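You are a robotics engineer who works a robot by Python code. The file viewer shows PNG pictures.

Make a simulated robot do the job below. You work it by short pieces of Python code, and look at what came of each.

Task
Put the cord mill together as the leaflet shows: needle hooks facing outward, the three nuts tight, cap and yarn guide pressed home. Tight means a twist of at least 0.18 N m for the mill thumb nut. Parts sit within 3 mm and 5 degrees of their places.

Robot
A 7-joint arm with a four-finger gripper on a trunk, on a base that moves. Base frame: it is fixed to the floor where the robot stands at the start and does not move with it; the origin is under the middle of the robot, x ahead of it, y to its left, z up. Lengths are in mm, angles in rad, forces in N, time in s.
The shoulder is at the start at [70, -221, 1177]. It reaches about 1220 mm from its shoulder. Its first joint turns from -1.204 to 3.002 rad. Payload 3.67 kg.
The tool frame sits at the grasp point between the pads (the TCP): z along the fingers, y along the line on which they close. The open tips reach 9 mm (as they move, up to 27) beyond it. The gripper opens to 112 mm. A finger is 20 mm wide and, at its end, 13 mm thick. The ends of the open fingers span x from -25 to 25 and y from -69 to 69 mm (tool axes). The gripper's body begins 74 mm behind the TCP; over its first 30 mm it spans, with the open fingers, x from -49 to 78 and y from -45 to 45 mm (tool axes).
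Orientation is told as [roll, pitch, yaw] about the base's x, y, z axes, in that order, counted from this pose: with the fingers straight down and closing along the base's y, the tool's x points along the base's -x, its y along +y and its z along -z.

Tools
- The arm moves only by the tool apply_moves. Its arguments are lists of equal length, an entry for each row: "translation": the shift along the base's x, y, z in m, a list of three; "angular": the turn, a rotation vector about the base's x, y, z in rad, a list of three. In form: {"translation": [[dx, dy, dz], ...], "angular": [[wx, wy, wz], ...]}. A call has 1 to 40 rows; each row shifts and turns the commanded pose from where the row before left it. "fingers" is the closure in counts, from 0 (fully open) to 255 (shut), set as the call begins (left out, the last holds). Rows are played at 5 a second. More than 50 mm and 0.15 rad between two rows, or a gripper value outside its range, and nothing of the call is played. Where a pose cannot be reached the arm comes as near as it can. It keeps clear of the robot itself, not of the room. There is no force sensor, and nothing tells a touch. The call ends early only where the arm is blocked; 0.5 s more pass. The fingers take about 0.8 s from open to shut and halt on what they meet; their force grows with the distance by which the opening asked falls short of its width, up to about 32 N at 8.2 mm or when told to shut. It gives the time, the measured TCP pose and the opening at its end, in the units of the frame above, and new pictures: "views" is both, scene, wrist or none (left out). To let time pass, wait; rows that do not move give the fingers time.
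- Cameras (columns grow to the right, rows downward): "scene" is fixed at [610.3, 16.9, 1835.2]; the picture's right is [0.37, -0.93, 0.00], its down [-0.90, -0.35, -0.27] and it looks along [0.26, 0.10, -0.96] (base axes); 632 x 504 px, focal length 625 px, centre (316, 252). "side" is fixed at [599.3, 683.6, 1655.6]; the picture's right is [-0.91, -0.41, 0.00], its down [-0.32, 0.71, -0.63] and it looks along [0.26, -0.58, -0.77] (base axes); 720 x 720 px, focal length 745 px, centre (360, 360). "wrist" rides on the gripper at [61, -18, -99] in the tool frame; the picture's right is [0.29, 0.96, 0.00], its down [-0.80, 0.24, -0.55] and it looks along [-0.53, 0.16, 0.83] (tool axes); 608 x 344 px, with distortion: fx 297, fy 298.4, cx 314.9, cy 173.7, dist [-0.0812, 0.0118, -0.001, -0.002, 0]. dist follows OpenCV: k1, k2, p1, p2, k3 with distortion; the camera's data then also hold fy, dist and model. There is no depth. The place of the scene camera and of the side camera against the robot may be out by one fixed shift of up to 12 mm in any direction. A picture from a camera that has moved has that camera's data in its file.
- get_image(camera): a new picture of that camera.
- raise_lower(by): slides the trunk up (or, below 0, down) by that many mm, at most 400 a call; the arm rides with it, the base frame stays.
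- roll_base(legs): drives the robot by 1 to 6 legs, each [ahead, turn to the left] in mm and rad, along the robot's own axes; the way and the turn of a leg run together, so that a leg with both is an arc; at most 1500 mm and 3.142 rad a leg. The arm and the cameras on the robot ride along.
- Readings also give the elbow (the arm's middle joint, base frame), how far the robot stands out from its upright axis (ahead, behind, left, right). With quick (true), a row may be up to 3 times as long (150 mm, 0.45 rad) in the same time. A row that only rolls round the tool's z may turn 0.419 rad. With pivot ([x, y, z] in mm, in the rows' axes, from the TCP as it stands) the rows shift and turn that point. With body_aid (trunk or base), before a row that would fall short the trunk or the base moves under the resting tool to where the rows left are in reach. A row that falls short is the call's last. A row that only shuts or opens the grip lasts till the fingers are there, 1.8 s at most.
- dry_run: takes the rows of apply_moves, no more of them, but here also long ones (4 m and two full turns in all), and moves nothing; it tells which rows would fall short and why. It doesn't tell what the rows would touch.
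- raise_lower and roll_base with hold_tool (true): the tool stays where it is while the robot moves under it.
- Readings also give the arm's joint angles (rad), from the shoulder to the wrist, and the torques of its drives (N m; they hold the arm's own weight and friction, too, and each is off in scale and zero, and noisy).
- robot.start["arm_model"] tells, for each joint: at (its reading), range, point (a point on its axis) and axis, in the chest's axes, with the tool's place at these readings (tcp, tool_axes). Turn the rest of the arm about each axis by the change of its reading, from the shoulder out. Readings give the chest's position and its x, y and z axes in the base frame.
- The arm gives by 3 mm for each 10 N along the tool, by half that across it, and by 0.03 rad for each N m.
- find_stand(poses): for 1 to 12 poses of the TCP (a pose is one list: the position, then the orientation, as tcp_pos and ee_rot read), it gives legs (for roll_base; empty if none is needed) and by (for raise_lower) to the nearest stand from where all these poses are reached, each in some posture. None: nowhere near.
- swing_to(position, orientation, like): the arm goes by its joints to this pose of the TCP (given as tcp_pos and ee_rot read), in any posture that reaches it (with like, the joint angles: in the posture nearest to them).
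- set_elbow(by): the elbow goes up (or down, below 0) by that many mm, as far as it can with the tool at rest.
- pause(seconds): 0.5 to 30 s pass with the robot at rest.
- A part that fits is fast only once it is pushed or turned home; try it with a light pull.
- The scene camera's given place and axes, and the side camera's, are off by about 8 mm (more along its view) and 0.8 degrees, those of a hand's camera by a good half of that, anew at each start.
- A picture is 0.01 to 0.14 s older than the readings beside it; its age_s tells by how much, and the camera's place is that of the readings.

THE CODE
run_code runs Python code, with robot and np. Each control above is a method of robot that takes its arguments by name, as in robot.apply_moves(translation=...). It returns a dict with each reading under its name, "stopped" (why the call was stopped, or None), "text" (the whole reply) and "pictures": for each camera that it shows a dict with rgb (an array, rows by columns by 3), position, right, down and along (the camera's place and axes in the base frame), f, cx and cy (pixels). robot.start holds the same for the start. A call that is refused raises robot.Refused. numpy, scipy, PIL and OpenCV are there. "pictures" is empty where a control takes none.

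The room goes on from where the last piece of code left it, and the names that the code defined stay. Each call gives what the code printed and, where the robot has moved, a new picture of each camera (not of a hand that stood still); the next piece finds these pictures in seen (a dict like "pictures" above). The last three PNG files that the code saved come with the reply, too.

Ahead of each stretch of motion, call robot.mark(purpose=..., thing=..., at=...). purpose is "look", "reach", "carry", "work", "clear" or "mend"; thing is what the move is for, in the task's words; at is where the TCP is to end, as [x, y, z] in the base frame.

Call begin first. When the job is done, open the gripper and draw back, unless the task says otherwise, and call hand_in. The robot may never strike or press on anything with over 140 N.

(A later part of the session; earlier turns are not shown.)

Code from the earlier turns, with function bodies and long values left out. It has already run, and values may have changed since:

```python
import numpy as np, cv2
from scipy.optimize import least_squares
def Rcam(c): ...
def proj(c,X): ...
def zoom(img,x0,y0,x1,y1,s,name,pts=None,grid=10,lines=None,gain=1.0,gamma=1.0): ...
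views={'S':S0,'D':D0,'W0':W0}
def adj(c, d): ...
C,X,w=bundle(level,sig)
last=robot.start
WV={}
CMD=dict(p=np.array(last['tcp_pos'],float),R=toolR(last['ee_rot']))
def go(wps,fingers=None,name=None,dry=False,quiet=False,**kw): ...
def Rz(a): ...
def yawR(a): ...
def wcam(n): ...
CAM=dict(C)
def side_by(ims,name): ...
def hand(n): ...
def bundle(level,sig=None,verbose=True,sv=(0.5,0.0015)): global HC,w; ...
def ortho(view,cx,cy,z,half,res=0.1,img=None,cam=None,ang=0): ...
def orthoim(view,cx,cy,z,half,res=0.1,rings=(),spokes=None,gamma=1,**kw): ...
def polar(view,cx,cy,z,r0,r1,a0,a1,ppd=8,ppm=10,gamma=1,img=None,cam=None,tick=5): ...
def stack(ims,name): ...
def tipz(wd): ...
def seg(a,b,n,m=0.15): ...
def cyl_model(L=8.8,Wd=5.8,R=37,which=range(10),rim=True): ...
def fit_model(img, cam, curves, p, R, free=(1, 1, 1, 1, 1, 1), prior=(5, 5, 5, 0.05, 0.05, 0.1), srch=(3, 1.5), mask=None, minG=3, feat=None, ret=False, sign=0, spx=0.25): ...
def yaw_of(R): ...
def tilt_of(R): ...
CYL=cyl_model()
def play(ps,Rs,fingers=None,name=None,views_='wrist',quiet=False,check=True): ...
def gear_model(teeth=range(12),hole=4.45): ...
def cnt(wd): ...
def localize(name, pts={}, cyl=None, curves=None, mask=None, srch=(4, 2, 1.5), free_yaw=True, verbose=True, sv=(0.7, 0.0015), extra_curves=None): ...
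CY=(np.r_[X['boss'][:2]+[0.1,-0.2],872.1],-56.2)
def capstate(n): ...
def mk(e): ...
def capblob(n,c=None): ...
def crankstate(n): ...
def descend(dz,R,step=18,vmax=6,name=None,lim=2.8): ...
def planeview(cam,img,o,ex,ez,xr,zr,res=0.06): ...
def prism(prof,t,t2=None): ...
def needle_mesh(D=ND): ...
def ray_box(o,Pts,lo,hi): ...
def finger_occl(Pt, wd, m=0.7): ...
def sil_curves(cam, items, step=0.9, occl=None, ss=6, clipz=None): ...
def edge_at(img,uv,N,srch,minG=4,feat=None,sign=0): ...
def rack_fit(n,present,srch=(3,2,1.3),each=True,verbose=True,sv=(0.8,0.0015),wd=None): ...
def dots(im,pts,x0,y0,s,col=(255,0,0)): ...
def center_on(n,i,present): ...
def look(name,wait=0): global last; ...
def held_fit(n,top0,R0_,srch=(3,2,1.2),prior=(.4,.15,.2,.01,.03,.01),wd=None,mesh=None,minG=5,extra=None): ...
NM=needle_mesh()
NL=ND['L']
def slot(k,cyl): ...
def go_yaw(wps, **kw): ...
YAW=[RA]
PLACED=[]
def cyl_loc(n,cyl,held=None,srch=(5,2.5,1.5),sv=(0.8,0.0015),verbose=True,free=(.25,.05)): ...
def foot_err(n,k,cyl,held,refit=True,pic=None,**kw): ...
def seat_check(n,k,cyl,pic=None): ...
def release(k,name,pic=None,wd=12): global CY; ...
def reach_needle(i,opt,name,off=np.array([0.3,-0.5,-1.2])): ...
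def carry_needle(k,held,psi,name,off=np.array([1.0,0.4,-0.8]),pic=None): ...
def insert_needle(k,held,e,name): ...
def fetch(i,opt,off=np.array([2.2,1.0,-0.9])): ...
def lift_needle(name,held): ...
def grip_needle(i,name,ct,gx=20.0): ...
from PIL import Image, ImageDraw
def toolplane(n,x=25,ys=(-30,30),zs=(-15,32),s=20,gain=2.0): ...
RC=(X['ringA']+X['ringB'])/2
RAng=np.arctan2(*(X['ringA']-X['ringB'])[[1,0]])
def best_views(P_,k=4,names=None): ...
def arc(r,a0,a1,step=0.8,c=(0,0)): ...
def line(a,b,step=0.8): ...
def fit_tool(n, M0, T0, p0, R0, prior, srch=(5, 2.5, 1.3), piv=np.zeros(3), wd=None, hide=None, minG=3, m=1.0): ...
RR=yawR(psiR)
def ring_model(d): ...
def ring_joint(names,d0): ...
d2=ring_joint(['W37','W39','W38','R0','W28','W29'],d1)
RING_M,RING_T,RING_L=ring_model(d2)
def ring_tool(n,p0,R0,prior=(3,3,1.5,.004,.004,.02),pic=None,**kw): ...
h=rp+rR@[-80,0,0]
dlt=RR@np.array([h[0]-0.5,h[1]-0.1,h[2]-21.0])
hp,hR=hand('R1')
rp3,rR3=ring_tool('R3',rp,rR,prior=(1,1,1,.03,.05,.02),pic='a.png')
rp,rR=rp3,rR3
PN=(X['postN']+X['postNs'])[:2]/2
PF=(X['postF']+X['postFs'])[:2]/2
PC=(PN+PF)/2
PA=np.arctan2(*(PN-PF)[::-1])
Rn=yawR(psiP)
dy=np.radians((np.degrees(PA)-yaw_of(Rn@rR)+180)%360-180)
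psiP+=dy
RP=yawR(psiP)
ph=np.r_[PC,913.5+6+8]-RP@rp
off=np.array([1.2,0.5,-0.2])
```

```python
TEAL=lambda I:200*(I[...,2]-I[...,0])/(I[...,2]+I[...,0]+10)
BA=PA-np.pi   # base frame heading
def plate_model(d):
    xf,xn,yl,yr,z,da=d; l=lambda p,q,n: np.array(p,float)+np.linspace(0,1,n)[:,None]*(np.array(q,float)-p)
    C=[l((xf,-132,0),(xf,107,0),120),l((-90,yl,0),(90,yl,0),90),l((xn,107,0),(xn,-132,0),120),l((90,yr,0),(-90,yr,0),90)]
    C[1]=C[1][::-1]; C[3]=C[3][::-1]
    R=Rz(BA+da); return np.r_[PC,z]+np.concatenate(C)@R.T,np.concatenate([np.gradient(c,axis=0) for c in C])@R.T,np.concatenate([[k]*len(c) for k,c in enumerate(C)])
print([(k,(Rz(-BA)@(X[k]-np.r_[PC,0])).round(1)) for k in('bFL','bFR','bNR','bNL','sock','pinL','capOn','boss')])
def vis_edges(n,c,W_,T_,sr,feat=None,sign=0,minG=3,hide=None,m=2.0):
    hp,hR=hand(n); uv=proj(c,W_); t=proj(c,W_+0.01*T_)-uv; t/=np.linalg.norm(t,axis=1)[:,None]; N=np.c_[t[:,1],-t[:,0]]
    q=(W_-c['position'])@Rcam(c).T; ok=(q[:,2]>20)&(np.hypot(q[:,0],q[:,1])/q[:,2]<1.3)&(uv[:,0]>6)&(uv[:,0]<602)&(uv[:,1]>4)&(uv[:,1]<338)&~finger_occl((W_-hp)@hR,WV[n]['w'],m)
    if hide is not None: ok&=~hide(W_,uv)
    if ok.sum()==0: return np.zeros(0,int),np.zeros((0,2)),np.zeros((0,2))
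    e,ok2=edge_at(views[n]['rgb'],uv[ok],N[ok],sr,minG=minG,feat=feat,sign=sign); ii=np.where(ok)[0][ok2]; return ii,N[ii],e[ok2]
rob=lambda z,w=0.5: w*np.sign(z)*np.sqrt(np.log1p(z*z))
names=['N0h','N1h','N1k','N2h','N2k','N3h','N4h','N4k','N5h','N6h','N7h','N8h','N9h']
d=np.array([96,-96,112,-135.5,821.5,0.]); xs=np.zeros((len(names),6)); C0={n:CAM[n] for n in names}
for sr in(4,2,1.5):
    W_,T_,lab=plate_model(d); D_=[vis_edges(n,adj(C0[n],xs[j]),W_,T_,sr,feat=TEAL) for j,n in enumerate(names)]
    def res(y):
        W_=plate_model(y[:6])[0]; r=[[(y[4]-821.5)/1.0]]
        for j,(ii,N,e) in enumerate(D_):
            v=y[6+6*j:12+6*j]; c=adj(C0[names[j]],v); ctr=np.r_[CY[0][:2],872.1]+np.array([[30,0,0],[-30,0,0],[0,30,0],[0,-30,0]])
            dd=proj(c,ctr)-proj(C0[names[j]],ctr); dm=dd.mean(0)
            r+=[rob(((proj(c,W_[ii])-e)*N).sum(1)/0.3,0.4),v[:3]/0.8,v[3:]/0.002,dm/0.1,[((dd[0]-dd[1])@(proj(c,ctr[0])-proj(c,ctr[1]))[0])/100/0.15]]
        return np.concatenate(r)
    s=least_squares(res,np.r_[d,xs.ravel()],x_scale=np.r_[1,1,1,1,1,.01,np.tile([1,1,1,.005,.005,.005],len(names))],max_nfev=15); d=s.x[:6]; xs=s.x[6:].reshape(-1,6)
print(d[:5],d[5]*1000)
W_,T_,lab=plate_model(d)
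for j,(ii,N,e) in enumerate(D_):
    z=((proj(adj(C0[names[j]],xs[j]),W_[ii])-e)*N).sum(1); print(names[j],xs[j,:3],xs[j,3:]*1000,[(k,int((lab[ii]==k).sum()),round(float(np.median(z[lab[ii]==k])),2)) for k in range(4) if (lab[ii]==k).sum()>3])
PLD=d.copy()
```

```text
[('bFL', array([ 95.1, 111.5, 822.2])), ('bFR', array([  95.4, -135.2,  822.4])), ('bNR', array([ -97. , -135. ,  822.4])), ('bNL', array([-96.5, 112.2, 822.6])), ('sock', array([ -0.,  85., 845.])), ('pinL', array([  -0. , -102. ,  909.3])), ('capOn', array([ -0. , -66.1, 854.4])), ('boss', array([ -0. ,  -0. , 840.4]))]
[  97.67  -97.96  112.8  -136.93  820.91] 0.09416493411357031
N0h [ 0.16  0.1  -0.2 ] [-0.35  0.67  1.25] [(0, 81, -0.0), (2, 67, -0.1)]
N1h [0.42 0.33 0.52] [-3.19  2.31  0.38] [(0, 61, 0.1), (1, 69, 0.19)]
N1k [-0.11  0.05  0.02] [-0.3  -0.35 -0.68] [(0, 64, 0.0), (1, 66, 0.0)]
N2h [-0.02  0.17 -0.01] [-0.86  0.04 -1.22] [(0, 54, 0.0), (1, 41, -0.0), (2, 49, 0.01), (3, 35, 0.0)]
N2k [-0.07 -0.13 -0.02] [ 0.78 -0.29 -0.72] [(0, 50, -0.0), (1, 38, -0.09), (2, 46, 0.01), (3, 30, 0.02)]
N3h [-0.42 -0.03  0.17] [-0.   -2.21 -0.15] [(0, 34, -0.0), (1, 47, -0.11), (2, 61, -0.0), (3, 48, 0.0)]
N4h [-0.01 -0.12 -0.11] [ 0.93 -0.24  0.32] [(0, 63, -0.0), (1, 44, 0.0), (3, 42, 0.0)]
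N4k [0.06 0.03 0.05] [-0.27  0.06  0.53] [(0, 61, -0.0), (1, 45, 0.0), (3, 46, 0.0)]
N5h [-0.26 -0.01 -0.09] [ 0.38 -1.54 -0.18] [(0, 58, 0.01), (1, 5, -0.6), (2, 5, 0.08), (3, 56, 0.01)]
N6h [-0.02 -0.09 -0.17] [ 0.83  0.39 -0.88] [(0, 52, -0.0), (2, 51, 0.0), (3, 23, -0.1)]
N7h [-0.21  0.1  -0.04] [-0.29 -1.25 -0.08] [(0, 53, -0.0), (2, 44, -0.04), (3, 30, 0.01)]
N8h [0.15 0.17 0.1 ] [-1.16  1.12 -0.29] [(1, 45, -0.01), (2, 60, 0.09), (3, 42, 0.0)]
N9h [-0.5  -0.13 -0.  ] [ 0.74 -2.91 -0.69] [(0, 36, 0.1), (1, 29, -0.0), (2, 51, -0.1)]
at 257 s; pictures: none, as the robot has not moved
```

```python
PLW,PLT,PLL=plate_model(PLD); CC=np.array([1007.86,-74.67,872.1])
RIM=[arc(45,0,2*np.pi,0.8),arc(29,0,2*np.pi,0.8)]; print([ (len(c),np.hypot(c[:,0],c[:,1]).mean().round(2)) for c in CYL[:3]],[np.hypot(c[:,0],c[:,1]).mean().round(2) for c in CYL[-3:]])
def mesh_mask(c,items,dil=9):
    mask=np.zeros((344*2,608*2),np.uint8)
    for W_ in items:
        q=(W_-c['position'])@Rcam(c).T
        if q[:,2].min()<15 or (np.hypot(q[:,0],q[:,1])/q[:,2]).max()>2.2: continue
        cv2.fillConvexPoly(mask,cv2.convexHull(np.round(proj(c,W_)*2).astype(np.int32)),1)
    mask=cv2.dilate(mask,np.ones((dil,dil),np.uint8))
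    def hide(W_,uv): ii=np.clip((uv*2).astype(int),0,[1215,687]); return mask[ii[:,1],ii[:,0]]>0
    return hide
def ring_pieces(p,R):
    out=[]; a=np.linspace(0,2*np.pi,37)
    for a0,a1 in zip(a[:-1],a[1:]): out.append(p+np.array([(r*np.cos(t),r*np.sin(t),z) for r in(43,55.3) for t in(a0,a1) for z in(0,-8)])@R.T)
    for s in(1,-1): out.append(p+np.array([(s*x,y,z) for x in(53,92) for y in(11,-11) for z in(0,-8)])@R.T)
    return out
def needle_pieces():
    out=[]
    for k in PLACED:
        sp,a=slot(k,CY)
        for P_,E_ in NM: W_=sp+[0,0,NL-30]+P_@Rz(a).T; W_[:,2]=np.maximum(W_[:,2],872.1); out.append(W_)
    return out
def cyl_piece(x,y,r,z0,z1): a=np.linspace(0,2*np.pi,13)[:-1]; return np.array([(x+r*np.cos(t),y+r*np.sin(t),z) for t in a for z in(z0,z1)])
RIMS=[c for c in CYL if np.hypot(c[:,0],c[:,1]).std()<0.05]; print(len(RIMS))
RIMW=CC+np.concatenate(RIMS); RIMT=np.concatenate([np.gradient(c,axis=0) for c in RIMS])
def base_loc(n,extra=lambda hp,hR:[],pic=None,rim=True,more=None,verbose=True):
    c0=wcam(n); x=np.zeros(6)
    for sr in(4,2,1.3):
        CAM[n]=c=adj(c0,x); hp,hR=hand(n); ex=extra(hp,hR); nd=needle_pieces()
        tall=[cyl_piece(*PN,8.5,822,899),cyl_piece(*PF,8.5,822,899),cyl_piece(1004.3,-176.5,10,822,910),cyl_piece(1004.3,-176.5,22,822,836),cyl_piece(*CC[:2],46,822,872),cyl_piece(1010.7,10.4,16,822,845)]
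        D_=[(PLW,)+vis_edges(n,c,PLW,PLT,sr,feat=TEAL,hide=mesh_mask(c,ex+nd+tall))]
        if rim: D_.append((RIMW,)+vis_edges(n,c,RIMW,RIMT,sr,hide=mesh_mask(c,ex+nd)))
        if more is not None: D_+=more(n,c,sr)
        def res(y):
            c=adj(c0,y); return np.concatenate([y[:3]/0.9,y[3:]/0.002]+[rob(((proj(c,W_[ii])-e)*N).sum(1)/0.25,0.4) for W_,ii,N,e in D_ if len(ii)])
        x=least_squares(res,x,x_scale=[1,1,1,.005,.005,.005]).x
    CAM[n]=c=adj(c0,x); zs=[np.abs(((proj(c,W_[ii])-e)*N).sum(1)) for W_,ii,N,e in D_ if len(ii)]
    if verbose: print(n,'dcam',x[:3],x[3:]*1000,[(len(z),round(float(np.median(z)),2),round(float((z<.5).mean()),2)) for z in zs])
    uvs=np.concatenate([proj(c,W_[ii]) for W_,ii,N,e in D_ if len(ii)])
    if pic: dots(zoom(views[n]['rgb'],60,0,560,200,3,None,grid=20),uvs,60,0,3).save(pic)
    return uvs
def ring_err(n,pic=None,prior=(.3,.2,.3,.004,.004,.002)):
    p_,R_=ring_tool(n,rp,rR,prior=prior)
    base_loc(n,lambda hp,hR:ring_pieces(hp+hR@p_,hR@R_),pic); hp,hR=hand(n); P_=hp+hR@p_; RW=hR@R_
    g=P_+RW@[-80,0,-8]-np.r_[PF,898.2]; f=P_+RW@[80,0,-8]-np.r_[PN,898.2]
    print('   underside vs stud top: gripped',g,'free',f,'roll mrad',round(RW[2,1]*1000,1),'hand-cmd',hp-WV[n]['cmd'][0]); return g,f,(P_,RW),(p_,R_)
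g,f,RWp,_=ring_err('R4','a.png')
```

```text
[(6, np.float64(37.11)), (4, np.float64(41.42)), (6, np.float64(37.11))] [np.float64(32.63), np.float64(29.0), np.float64(45.0)]
22
R4 (344, 0.12, 0.97) hole in tool [ 1.25  0.18 20.63] axis mrad [-1.62 -4.23] roll 0.6
R4 dcam [ 0.58 -0.47  0.08] [ 0.66 -0.7   0.45] [(108, 0.1, 0.97), (35, 0.16, 0.86)]
   underside vs stud top: gripped [ 1.41  0.09 20.89] free [ 1.43  0.69 22.01] roll mrad -4.5 hand-cmd [ 2.67  0.47 -0.19]
at 257 s; pictures: a.png
```

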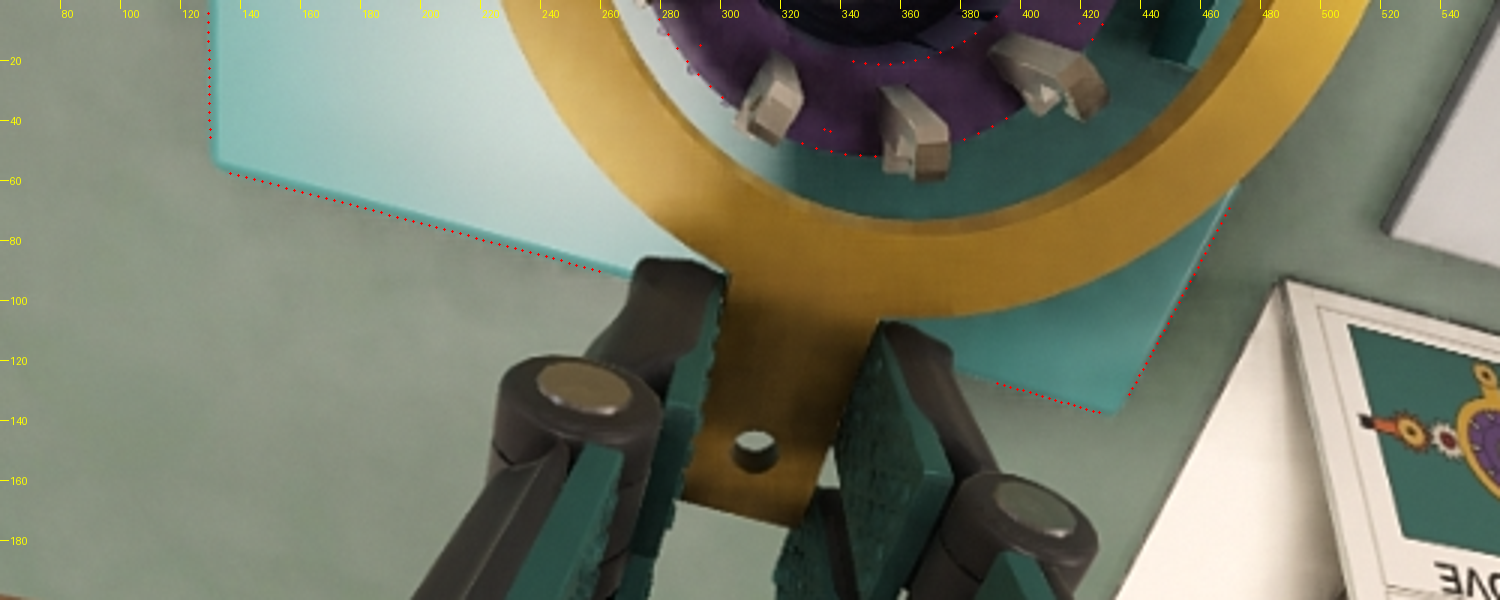

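```python
RIMS=[c for c in CYL if len(c)>20]; RIMW=CC+np.concatenate(RIMS); RIMT=np.concatenate([np.gradient(c,axis=0) for c in RIMS])
YEL=lambda I:(I[...,0]+I[...,1])/2-I[...,2]
def fixed_check(P_,RW,pic=None):
    ims=[]
    for cn,key in(('S','scene'),('D','side')):
        c=CAM[cn]; img=robot.get_image(camera=key)['pictures'][key]['rgb']; x=np.zeros(3); sel=RING_M[:,0]>-45
        M=RING_M[sel]; T=RING_T[sel]
        def W(x,M): return P_+np.r_[x[:2],0]+M@(Rz(x[2])@RW).T
        for sr in(2,1.2):
            uv=proj(c,W(x,M)); t=proj(c,W(x,M+0.01*T))-uv; t/=np.linalg.norm(t,axis=1)[:,None]; N=np.c_[t[:,1],-t[:,0]]
            e,ok=edge_at(img,uv,N,sr,minG=6)
            x=least_squares(lambda y:np.r_[rob(((proj(c,W(y,M[ok]))-e[ok])*N[ok]).sum(1)/0.25),y/[3,3,.02]],x,x_scale=[1,1,.01]).x
        print(cn,'shift at free hole',(W(x,np.array([[80.,0,0]]))-W(0*x,np.array([[80.,0,0]])))[0],'centre',x[:2],ok.sum())
        u,v=proj(c,P_+RW@[40,0,0])[0].astype(int); im=zoom(img,u-45,v-40,u+45,v+50,9,None,grid=1000); dots(im,proj(c,W(0*x,M)),u-45,v-40,9)
        dots(im,proj(c,np.r_[PN,898.2]+arc(3,0,6.28,.5)),u-45,v-40,9,(0,255,0)); ims.append(im)
    if pic: side_by(ims,pic)
fixed_check(*RWp,'b.png')
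```

```text
S shift at free hole [-0.66  0.07  0.  ] centre [-0.65  0.32] 680
D shift at free hole [-0.73  1.21  0.  ] centre [-0.76  0.46] 675
at 257 s; pictures: b.png
```

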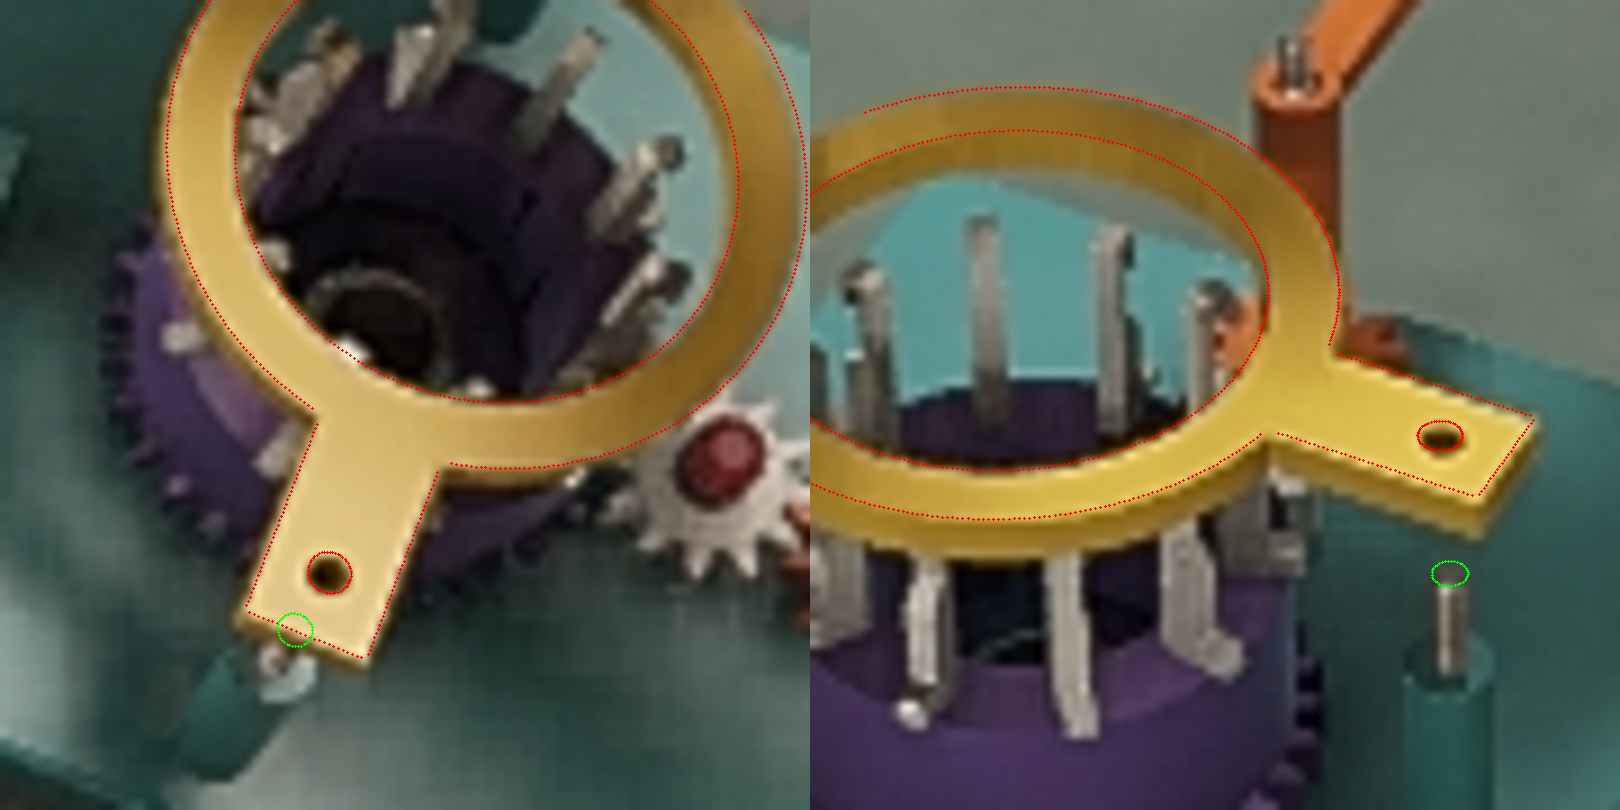

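```python
dyaw=(f[1]-g[1])/160; RP=Rz(dyaw)@CMD['R']; YAW[0]+=dyaw; p=CMD['p']-[1.1,0.1,0]
play([p+[0,0,-1.5],p+[0,0,-4],p+[0,0,-8],p+[0,0,-13],p+[0,0,-17],p+[0,0,-18.7]],[RP]*6,name='R5',quiet=True)
g,f,RWp,_=ring_err('R5','a.png'); fixed_check(*RWp,'b.png')
```

```text
err [0.34 1.27 0.19] [ 2.  -0.1  1. ] mrad w 22.0
R5 (344, 0.11, 0.95) hole in tool [ 1.25  0.21 20.61] axis mrad [-1.83 -4.11] roll 0.2
R5 dcam [0.08 1.34 0.16] [ 1.18 -0.79 -0.72] [(102, 0.1, 0.99), (36, 0.11, 0.89)]
   underside vs stud top: gripped [-1.31  0.18  1.61] free [-1.34 -0.51  2.25] roll mrad -4.2 hand-cmd [ 0.95  0.66 -0.79]
S shift at free hole [-0.49  0.02  0.  ] centre [-0.49  0.05] 750
D shift at free hole [-0.35  0.67  0.  ] centre [-0.37  0.14] 730
at 259 s; pictures: scene, wrist, side, a.png, b.png
```

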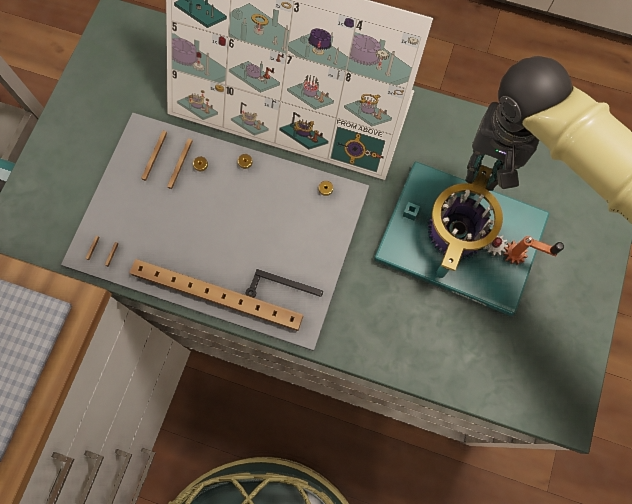

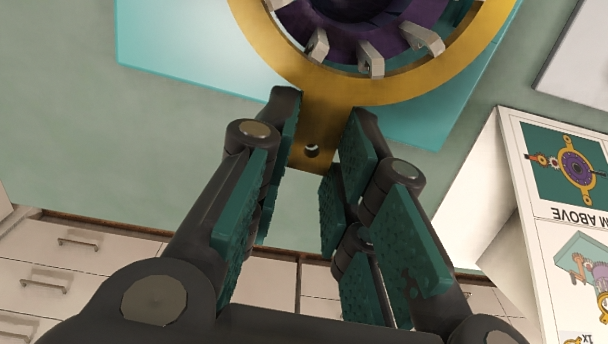

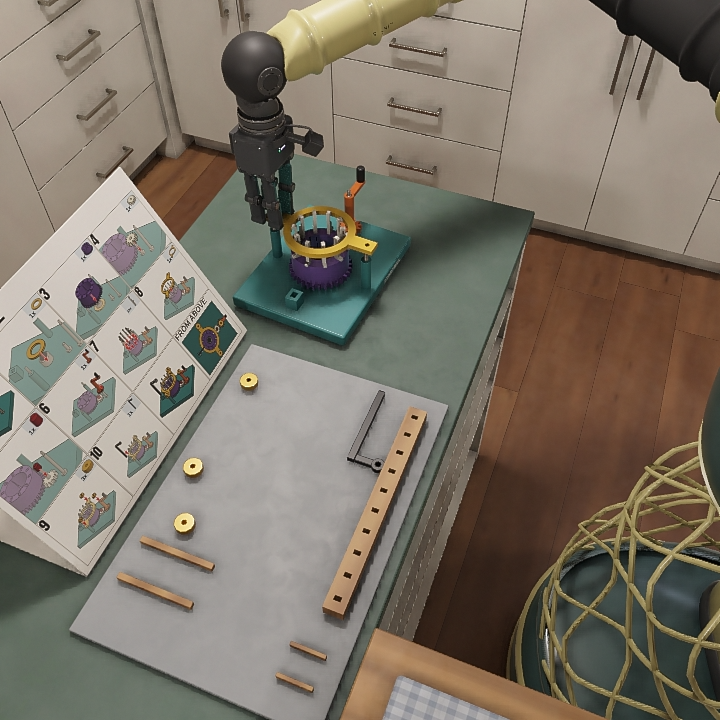

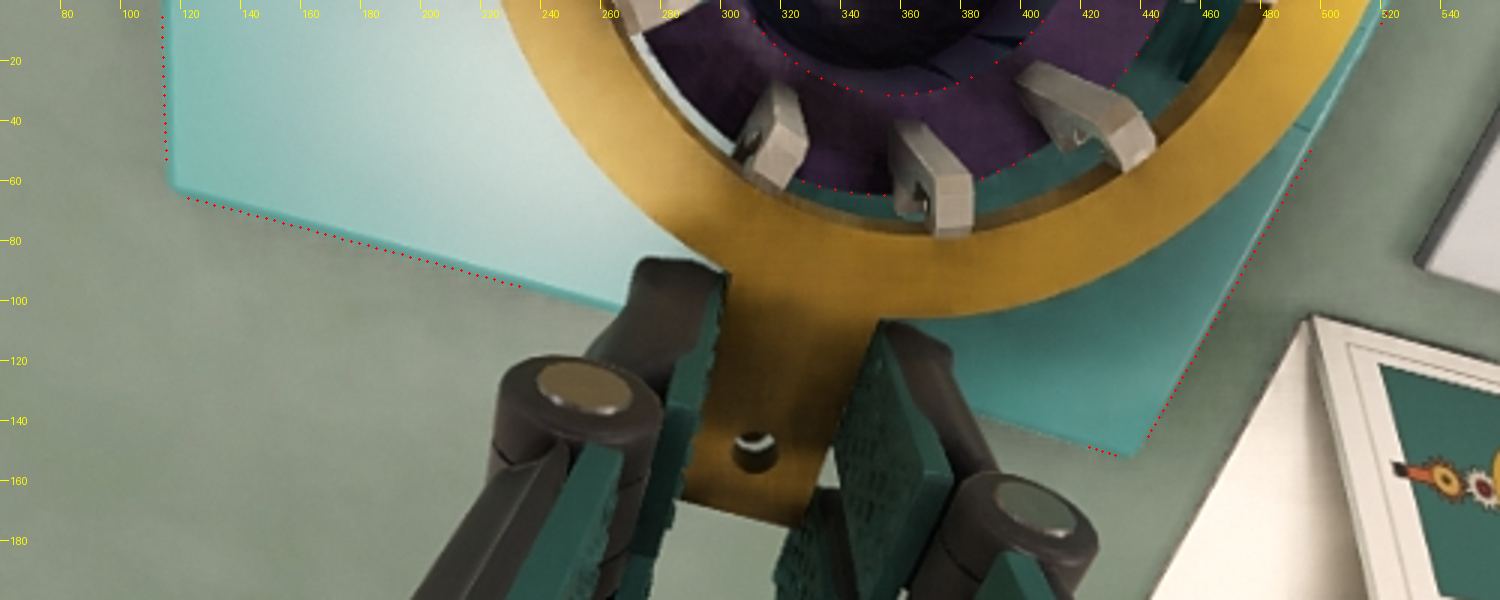

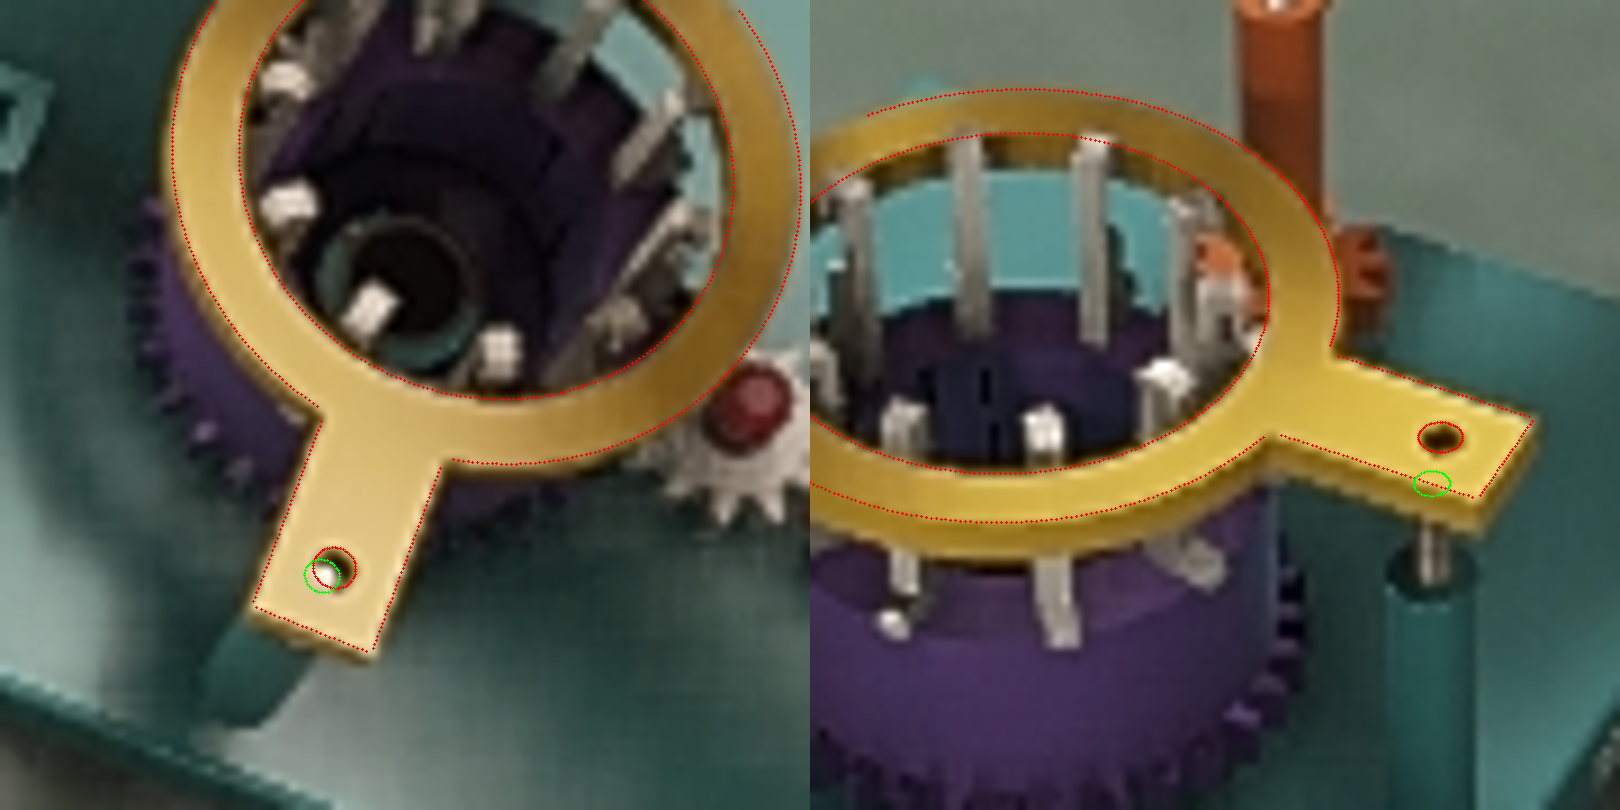

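```python
dyaw=-0.0025; RP=Rz(dyaw)@CMD['R']; YAW[0]+=dyaw; p=CMD['p']+[1.0,0.0,-0.3]
play([p],[RP],name='R6',quiet=True)
g,f,RWp,_=ring_err('R6'); fixed_check(*RWp)
if max(np.linalg.norm(g[:2]),np.linalg.norm(f[:2]))<0.85:
    p=CMD['p']-np.r_[(g+f)[:2]/2*0.6,0]
    play([p+[0,0,-1],p+[0,0,-2.5],p+[0,0,-4.5],p+[0,0,-6]],[RP]*4,name='R7',quiet=True)
    g,f,RWp,_=ring_err('R7','a.png',prior=(.3,.2,.5,.01,.03,.002)); fixed_check(*RWp,'b.png')
```

```text
err [ 0.54  1.47 -0.91] [2.1 1.9 3.5] mrad w 22.0
R6 (335, 0.11, 0.96) hole in tool [ 1.26  0.17 20.61] axis mrad [-1.53 -4.22] roll 0.6
R6 dcam [-0.59 -0.5  -1.84] [ 0.6  -0.12  1.66] [(100, 0.1, 0.97), (43, 0.1, 0.98)]
   underside vs stud top: gripped [0.13 0.03 0.9 ] free [ 0.1  -0.7   2.01] roll mrad -5.0 hand-cmd [ 1.49  0.52 -1.2 ]
S shift at free hole [-0.74  0.13  0.  ] centre [-0.74  0.18] 736
D shift at free hole [-0.6   1.04  0.  ] centre [-0.62  0.37] 752
  err [ 0.41  2.07 -1.01] [ 2.  -0.1  3.5] mrad w 22.0
R7 (336, 0.11, 0.97) hole in tool [ 1.25  0.18 20.64] axis mrad [-1.55 -4.12] roll 1.1
R7 dcam [-0.19  0.45  0.39] [0.93 0.43 0.55] [(102, 0.1, 1.0), (39, 0.12, 0.95)]
   underside vs stud top: gripped [-0.76  0.55 -4.41] free [-0.79 -0.12 -3.75] roll mrad -5.1 hand-cmd [ 0.58  0.85 -0.48]
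S shift at free hole [-0.45  0.19  0.  ] centre [-0.45  0.17] 717
D shift at free hole [-0.29  0.85  0.  ] centre [-0.3   0.35] 731
at 260 s; pictures: scene, wrist, side, a.png, b.png
```

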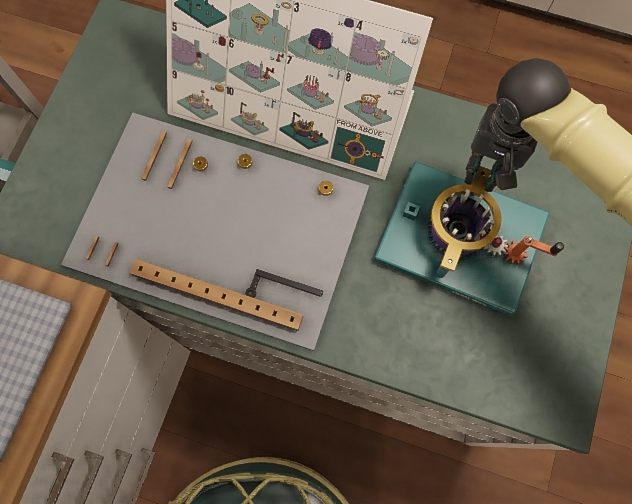

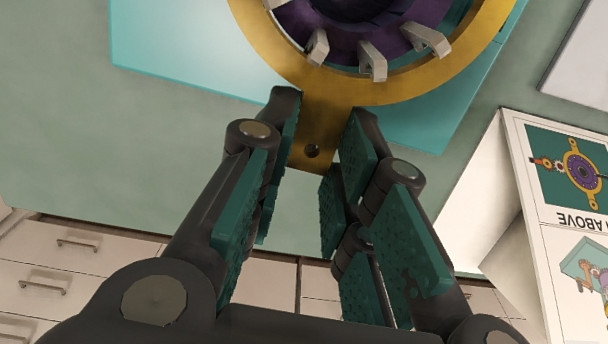

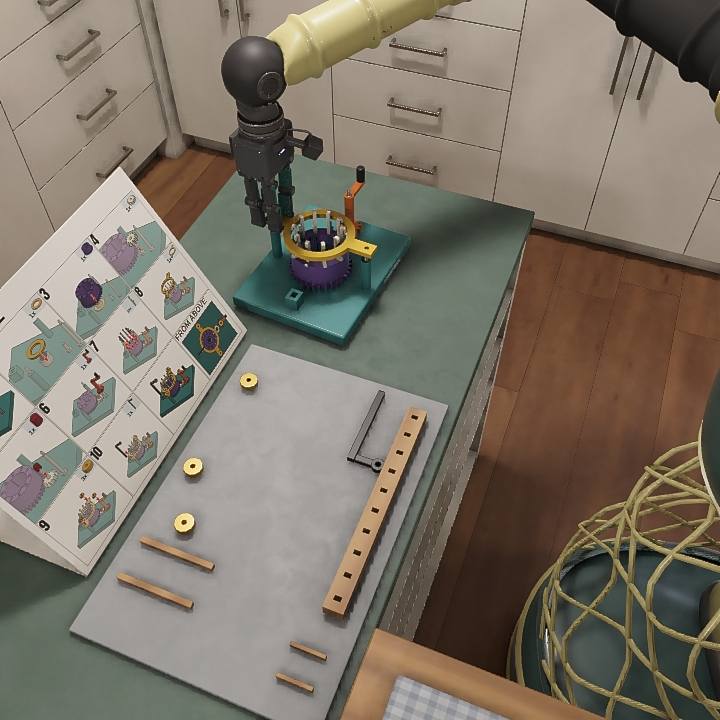

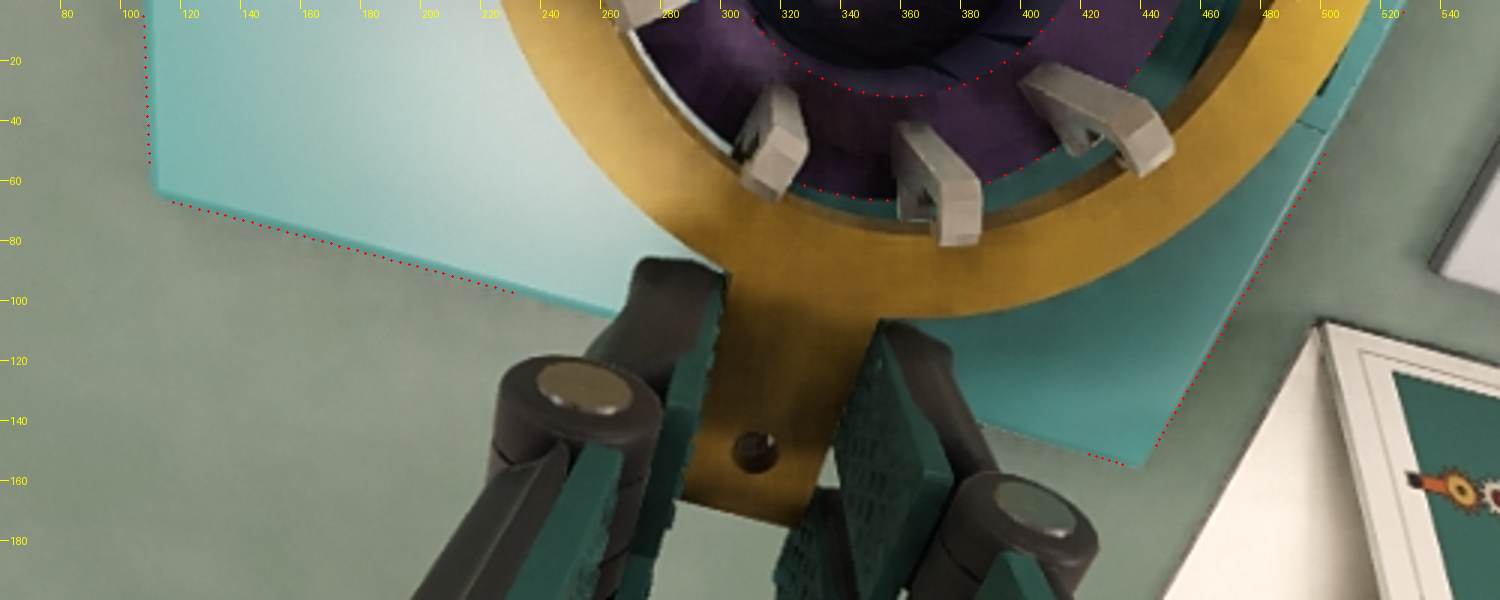

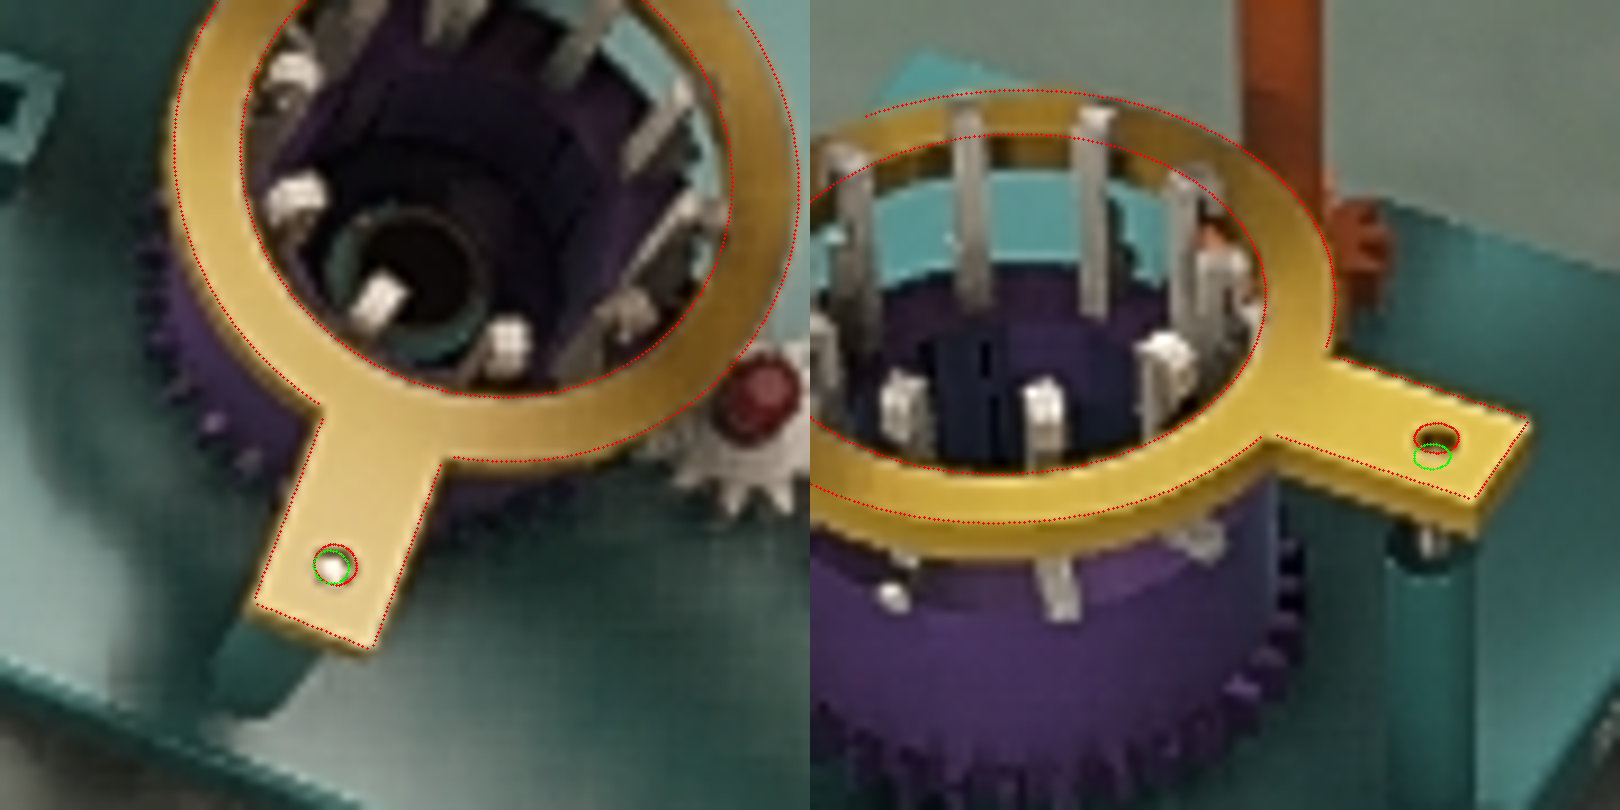

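```python
p=CMD['p']+[0.6,-0.3,0]
go([(p+[0,0,-3],RP),(p+[0,0,-15.8],RP)],vmax=5,rad=1,name='R8',quiet=True)
g,f,RWp,_=ring_err('R8','a.png',prior=(.3,.2,.5,.01,.03,.002)); fixed_check(*RWp,'b.png')
```

```text
err [ 0.61  0.97 -0.51] [2.1 1.9 3.5] mrad w 22.0
R8 (313, 0.11, 0.9) hole in tool [ 1.24  0.17 20.73] axis mrad [-1.68 -5.17] roll 2.6
R8 dcam [ 0.13 -0.72 -0.78] [ 0.32 -0.09  0.03] [(100, 0.09, 0.98), (23, 0.29, 0.74)]
   underside vs stud top: gripped [ -0.03   0.25 -20.  ] free [ -0.06  -0.53 -19.02] roll mrad -7.8 hand-cmd [ 0.74  0.81 -0.18]
S shift at free hole [-0.65  0.61  0.  ] centre [-0.66  0.31] 719
D shift at free hole [-0.65  1.23  0.  ] centre [-0.67  0.71] 704
at 262 s; pictures: scene, wrist, side, a.png, b.png
```

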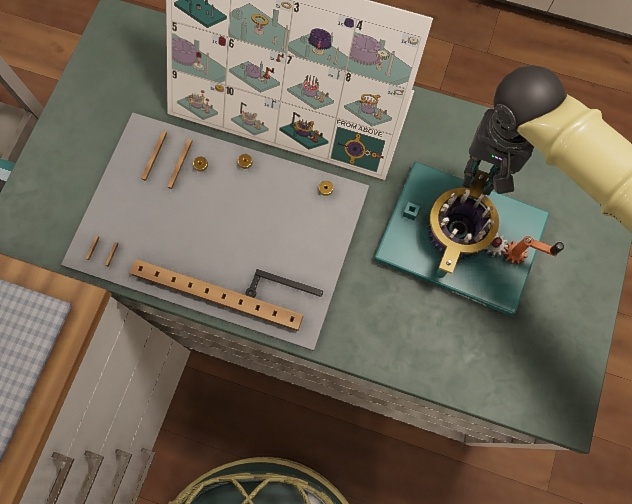

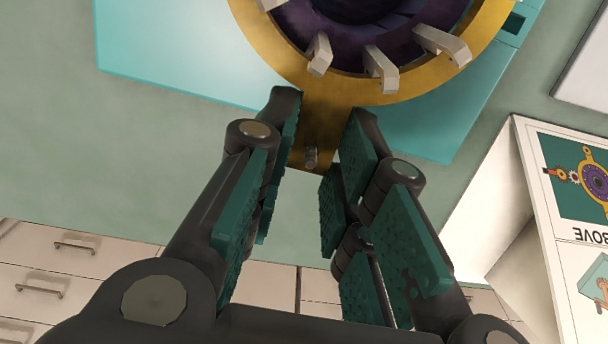

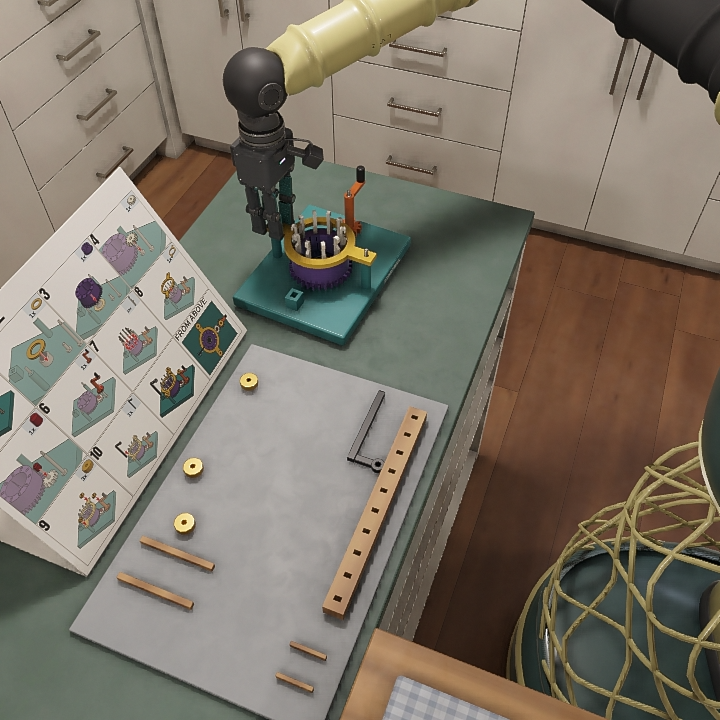

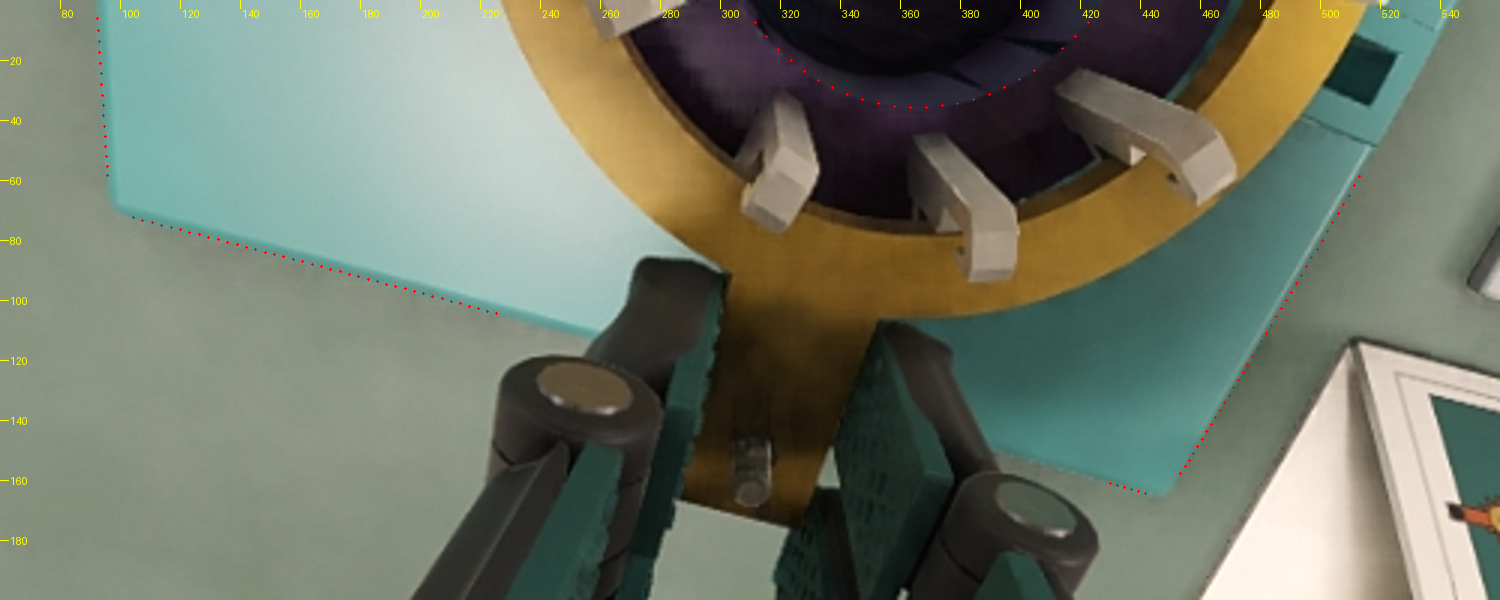

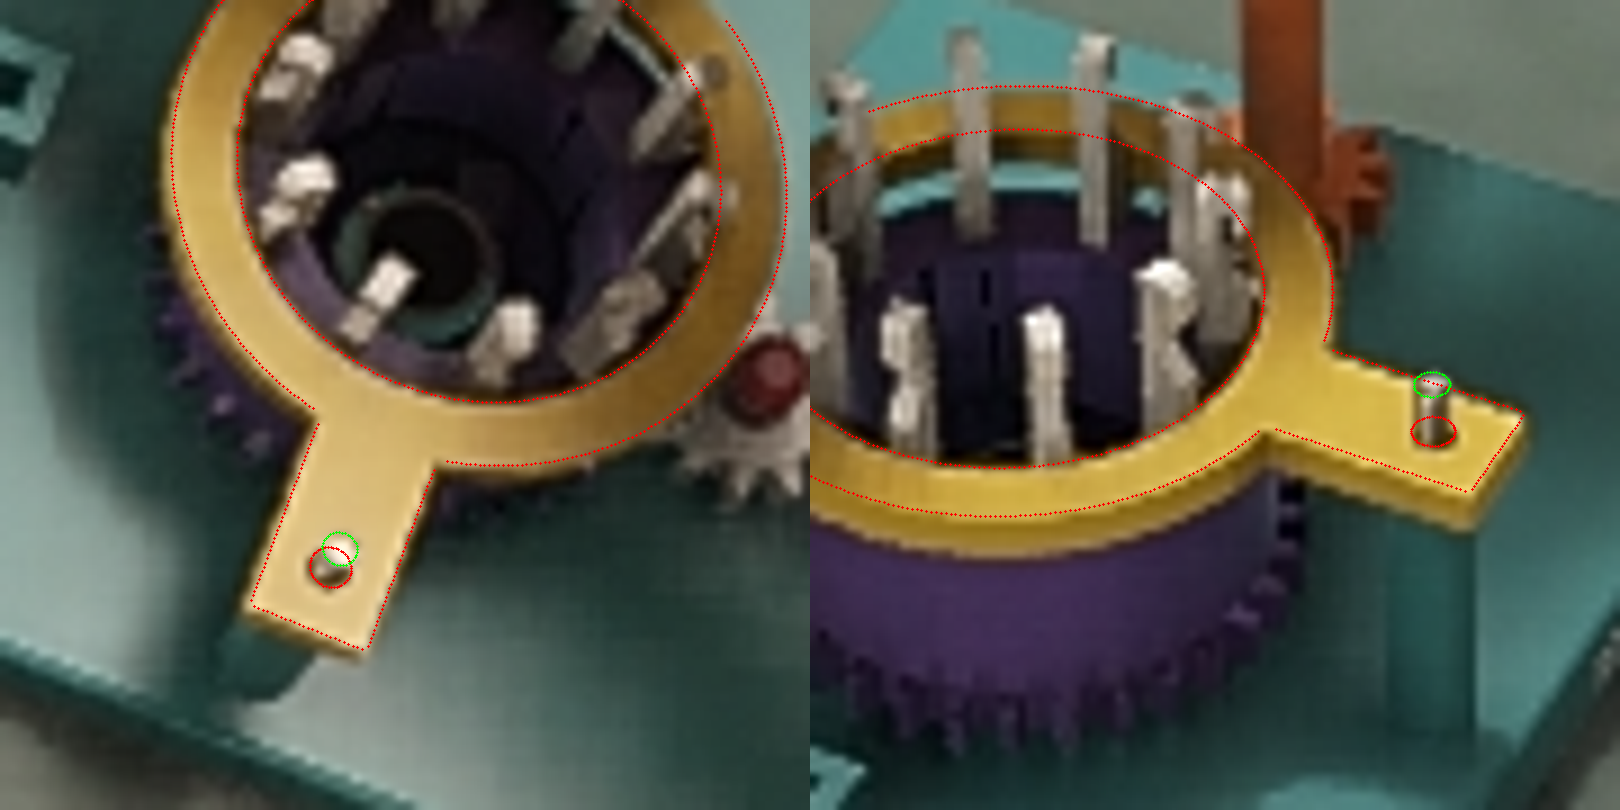

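```python
robot.mark(purpose='clear',thing='ring',at=(CMD['p']+[0,0,45]).tolist())
go([(CMD['p'],CMD['R'])],fingers=cnt(38),name='R9',quiet=True)
_=ring_err('R9',prior=(2,2,2,.02,.02,.01))
psiN=np.radians(42); NZ=806.5+3+27
ptc=np.r_[X['nut3'][:2],NZ]; off=np.array([1.0,0.5,-1.0])
robot.mark(purpose='reach',thing='thumb nut',at=ptc.tolist())
go_yaw([(CMD['p']+[0,0,48],YAW[0]),(ptc+[8,-25,95]-off,psiN-0.1),(ptc+[0,0,40]-off,psiN),(ptc+[0,0,2]-off,psiN)],name='U0a',rad=22,quiet=True)
print(last['joints'] if 'joints' in last else last.keys())
zoom(views['U0a']['rgb'],240,90,400,210,8,None,grid=10).save('a.png')
```

```text
err [-0.69  1.77 -0.31] [ 4.1  1.8 -5.5] mrad w 37.1
R9 (392, 0.17, 0.86) hole in tool [ 1.39 -0.33 19.9 ] axis mrad [-5.51 -2.11] roll -1.1
R9 dcam [-0.57  0.17 -0.62] [0.71 0.27 0.52] [(94, 0.1, 0.93), (23, 0.18, 0.83)]
   underside vs stud top: gripped [ -0.15   0.26 -19.93] free [ -0.16   0.25 -19.46] roll mrad -3.6 hand-cmd [ 0.76  1.36 -0.94]
  err [-0.24  0.16  1.1 ] [2.9 1.3 3. ] mrad w 37.1
dict_keys(['stopped', 'text', 'time_s', 'tcp_pos', 'ee_rot', 'grip_width', 'joint angles', 'joint torques', 'elbow', "joints allow a turn about the tool's z of", 'trunk travel left (down, up)', 'robot x, y, heading', 'stands out', 'chest position', 'chest axes', 'pictures'])
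at 265 s; pictures: scene, wrist, side, a.png
```

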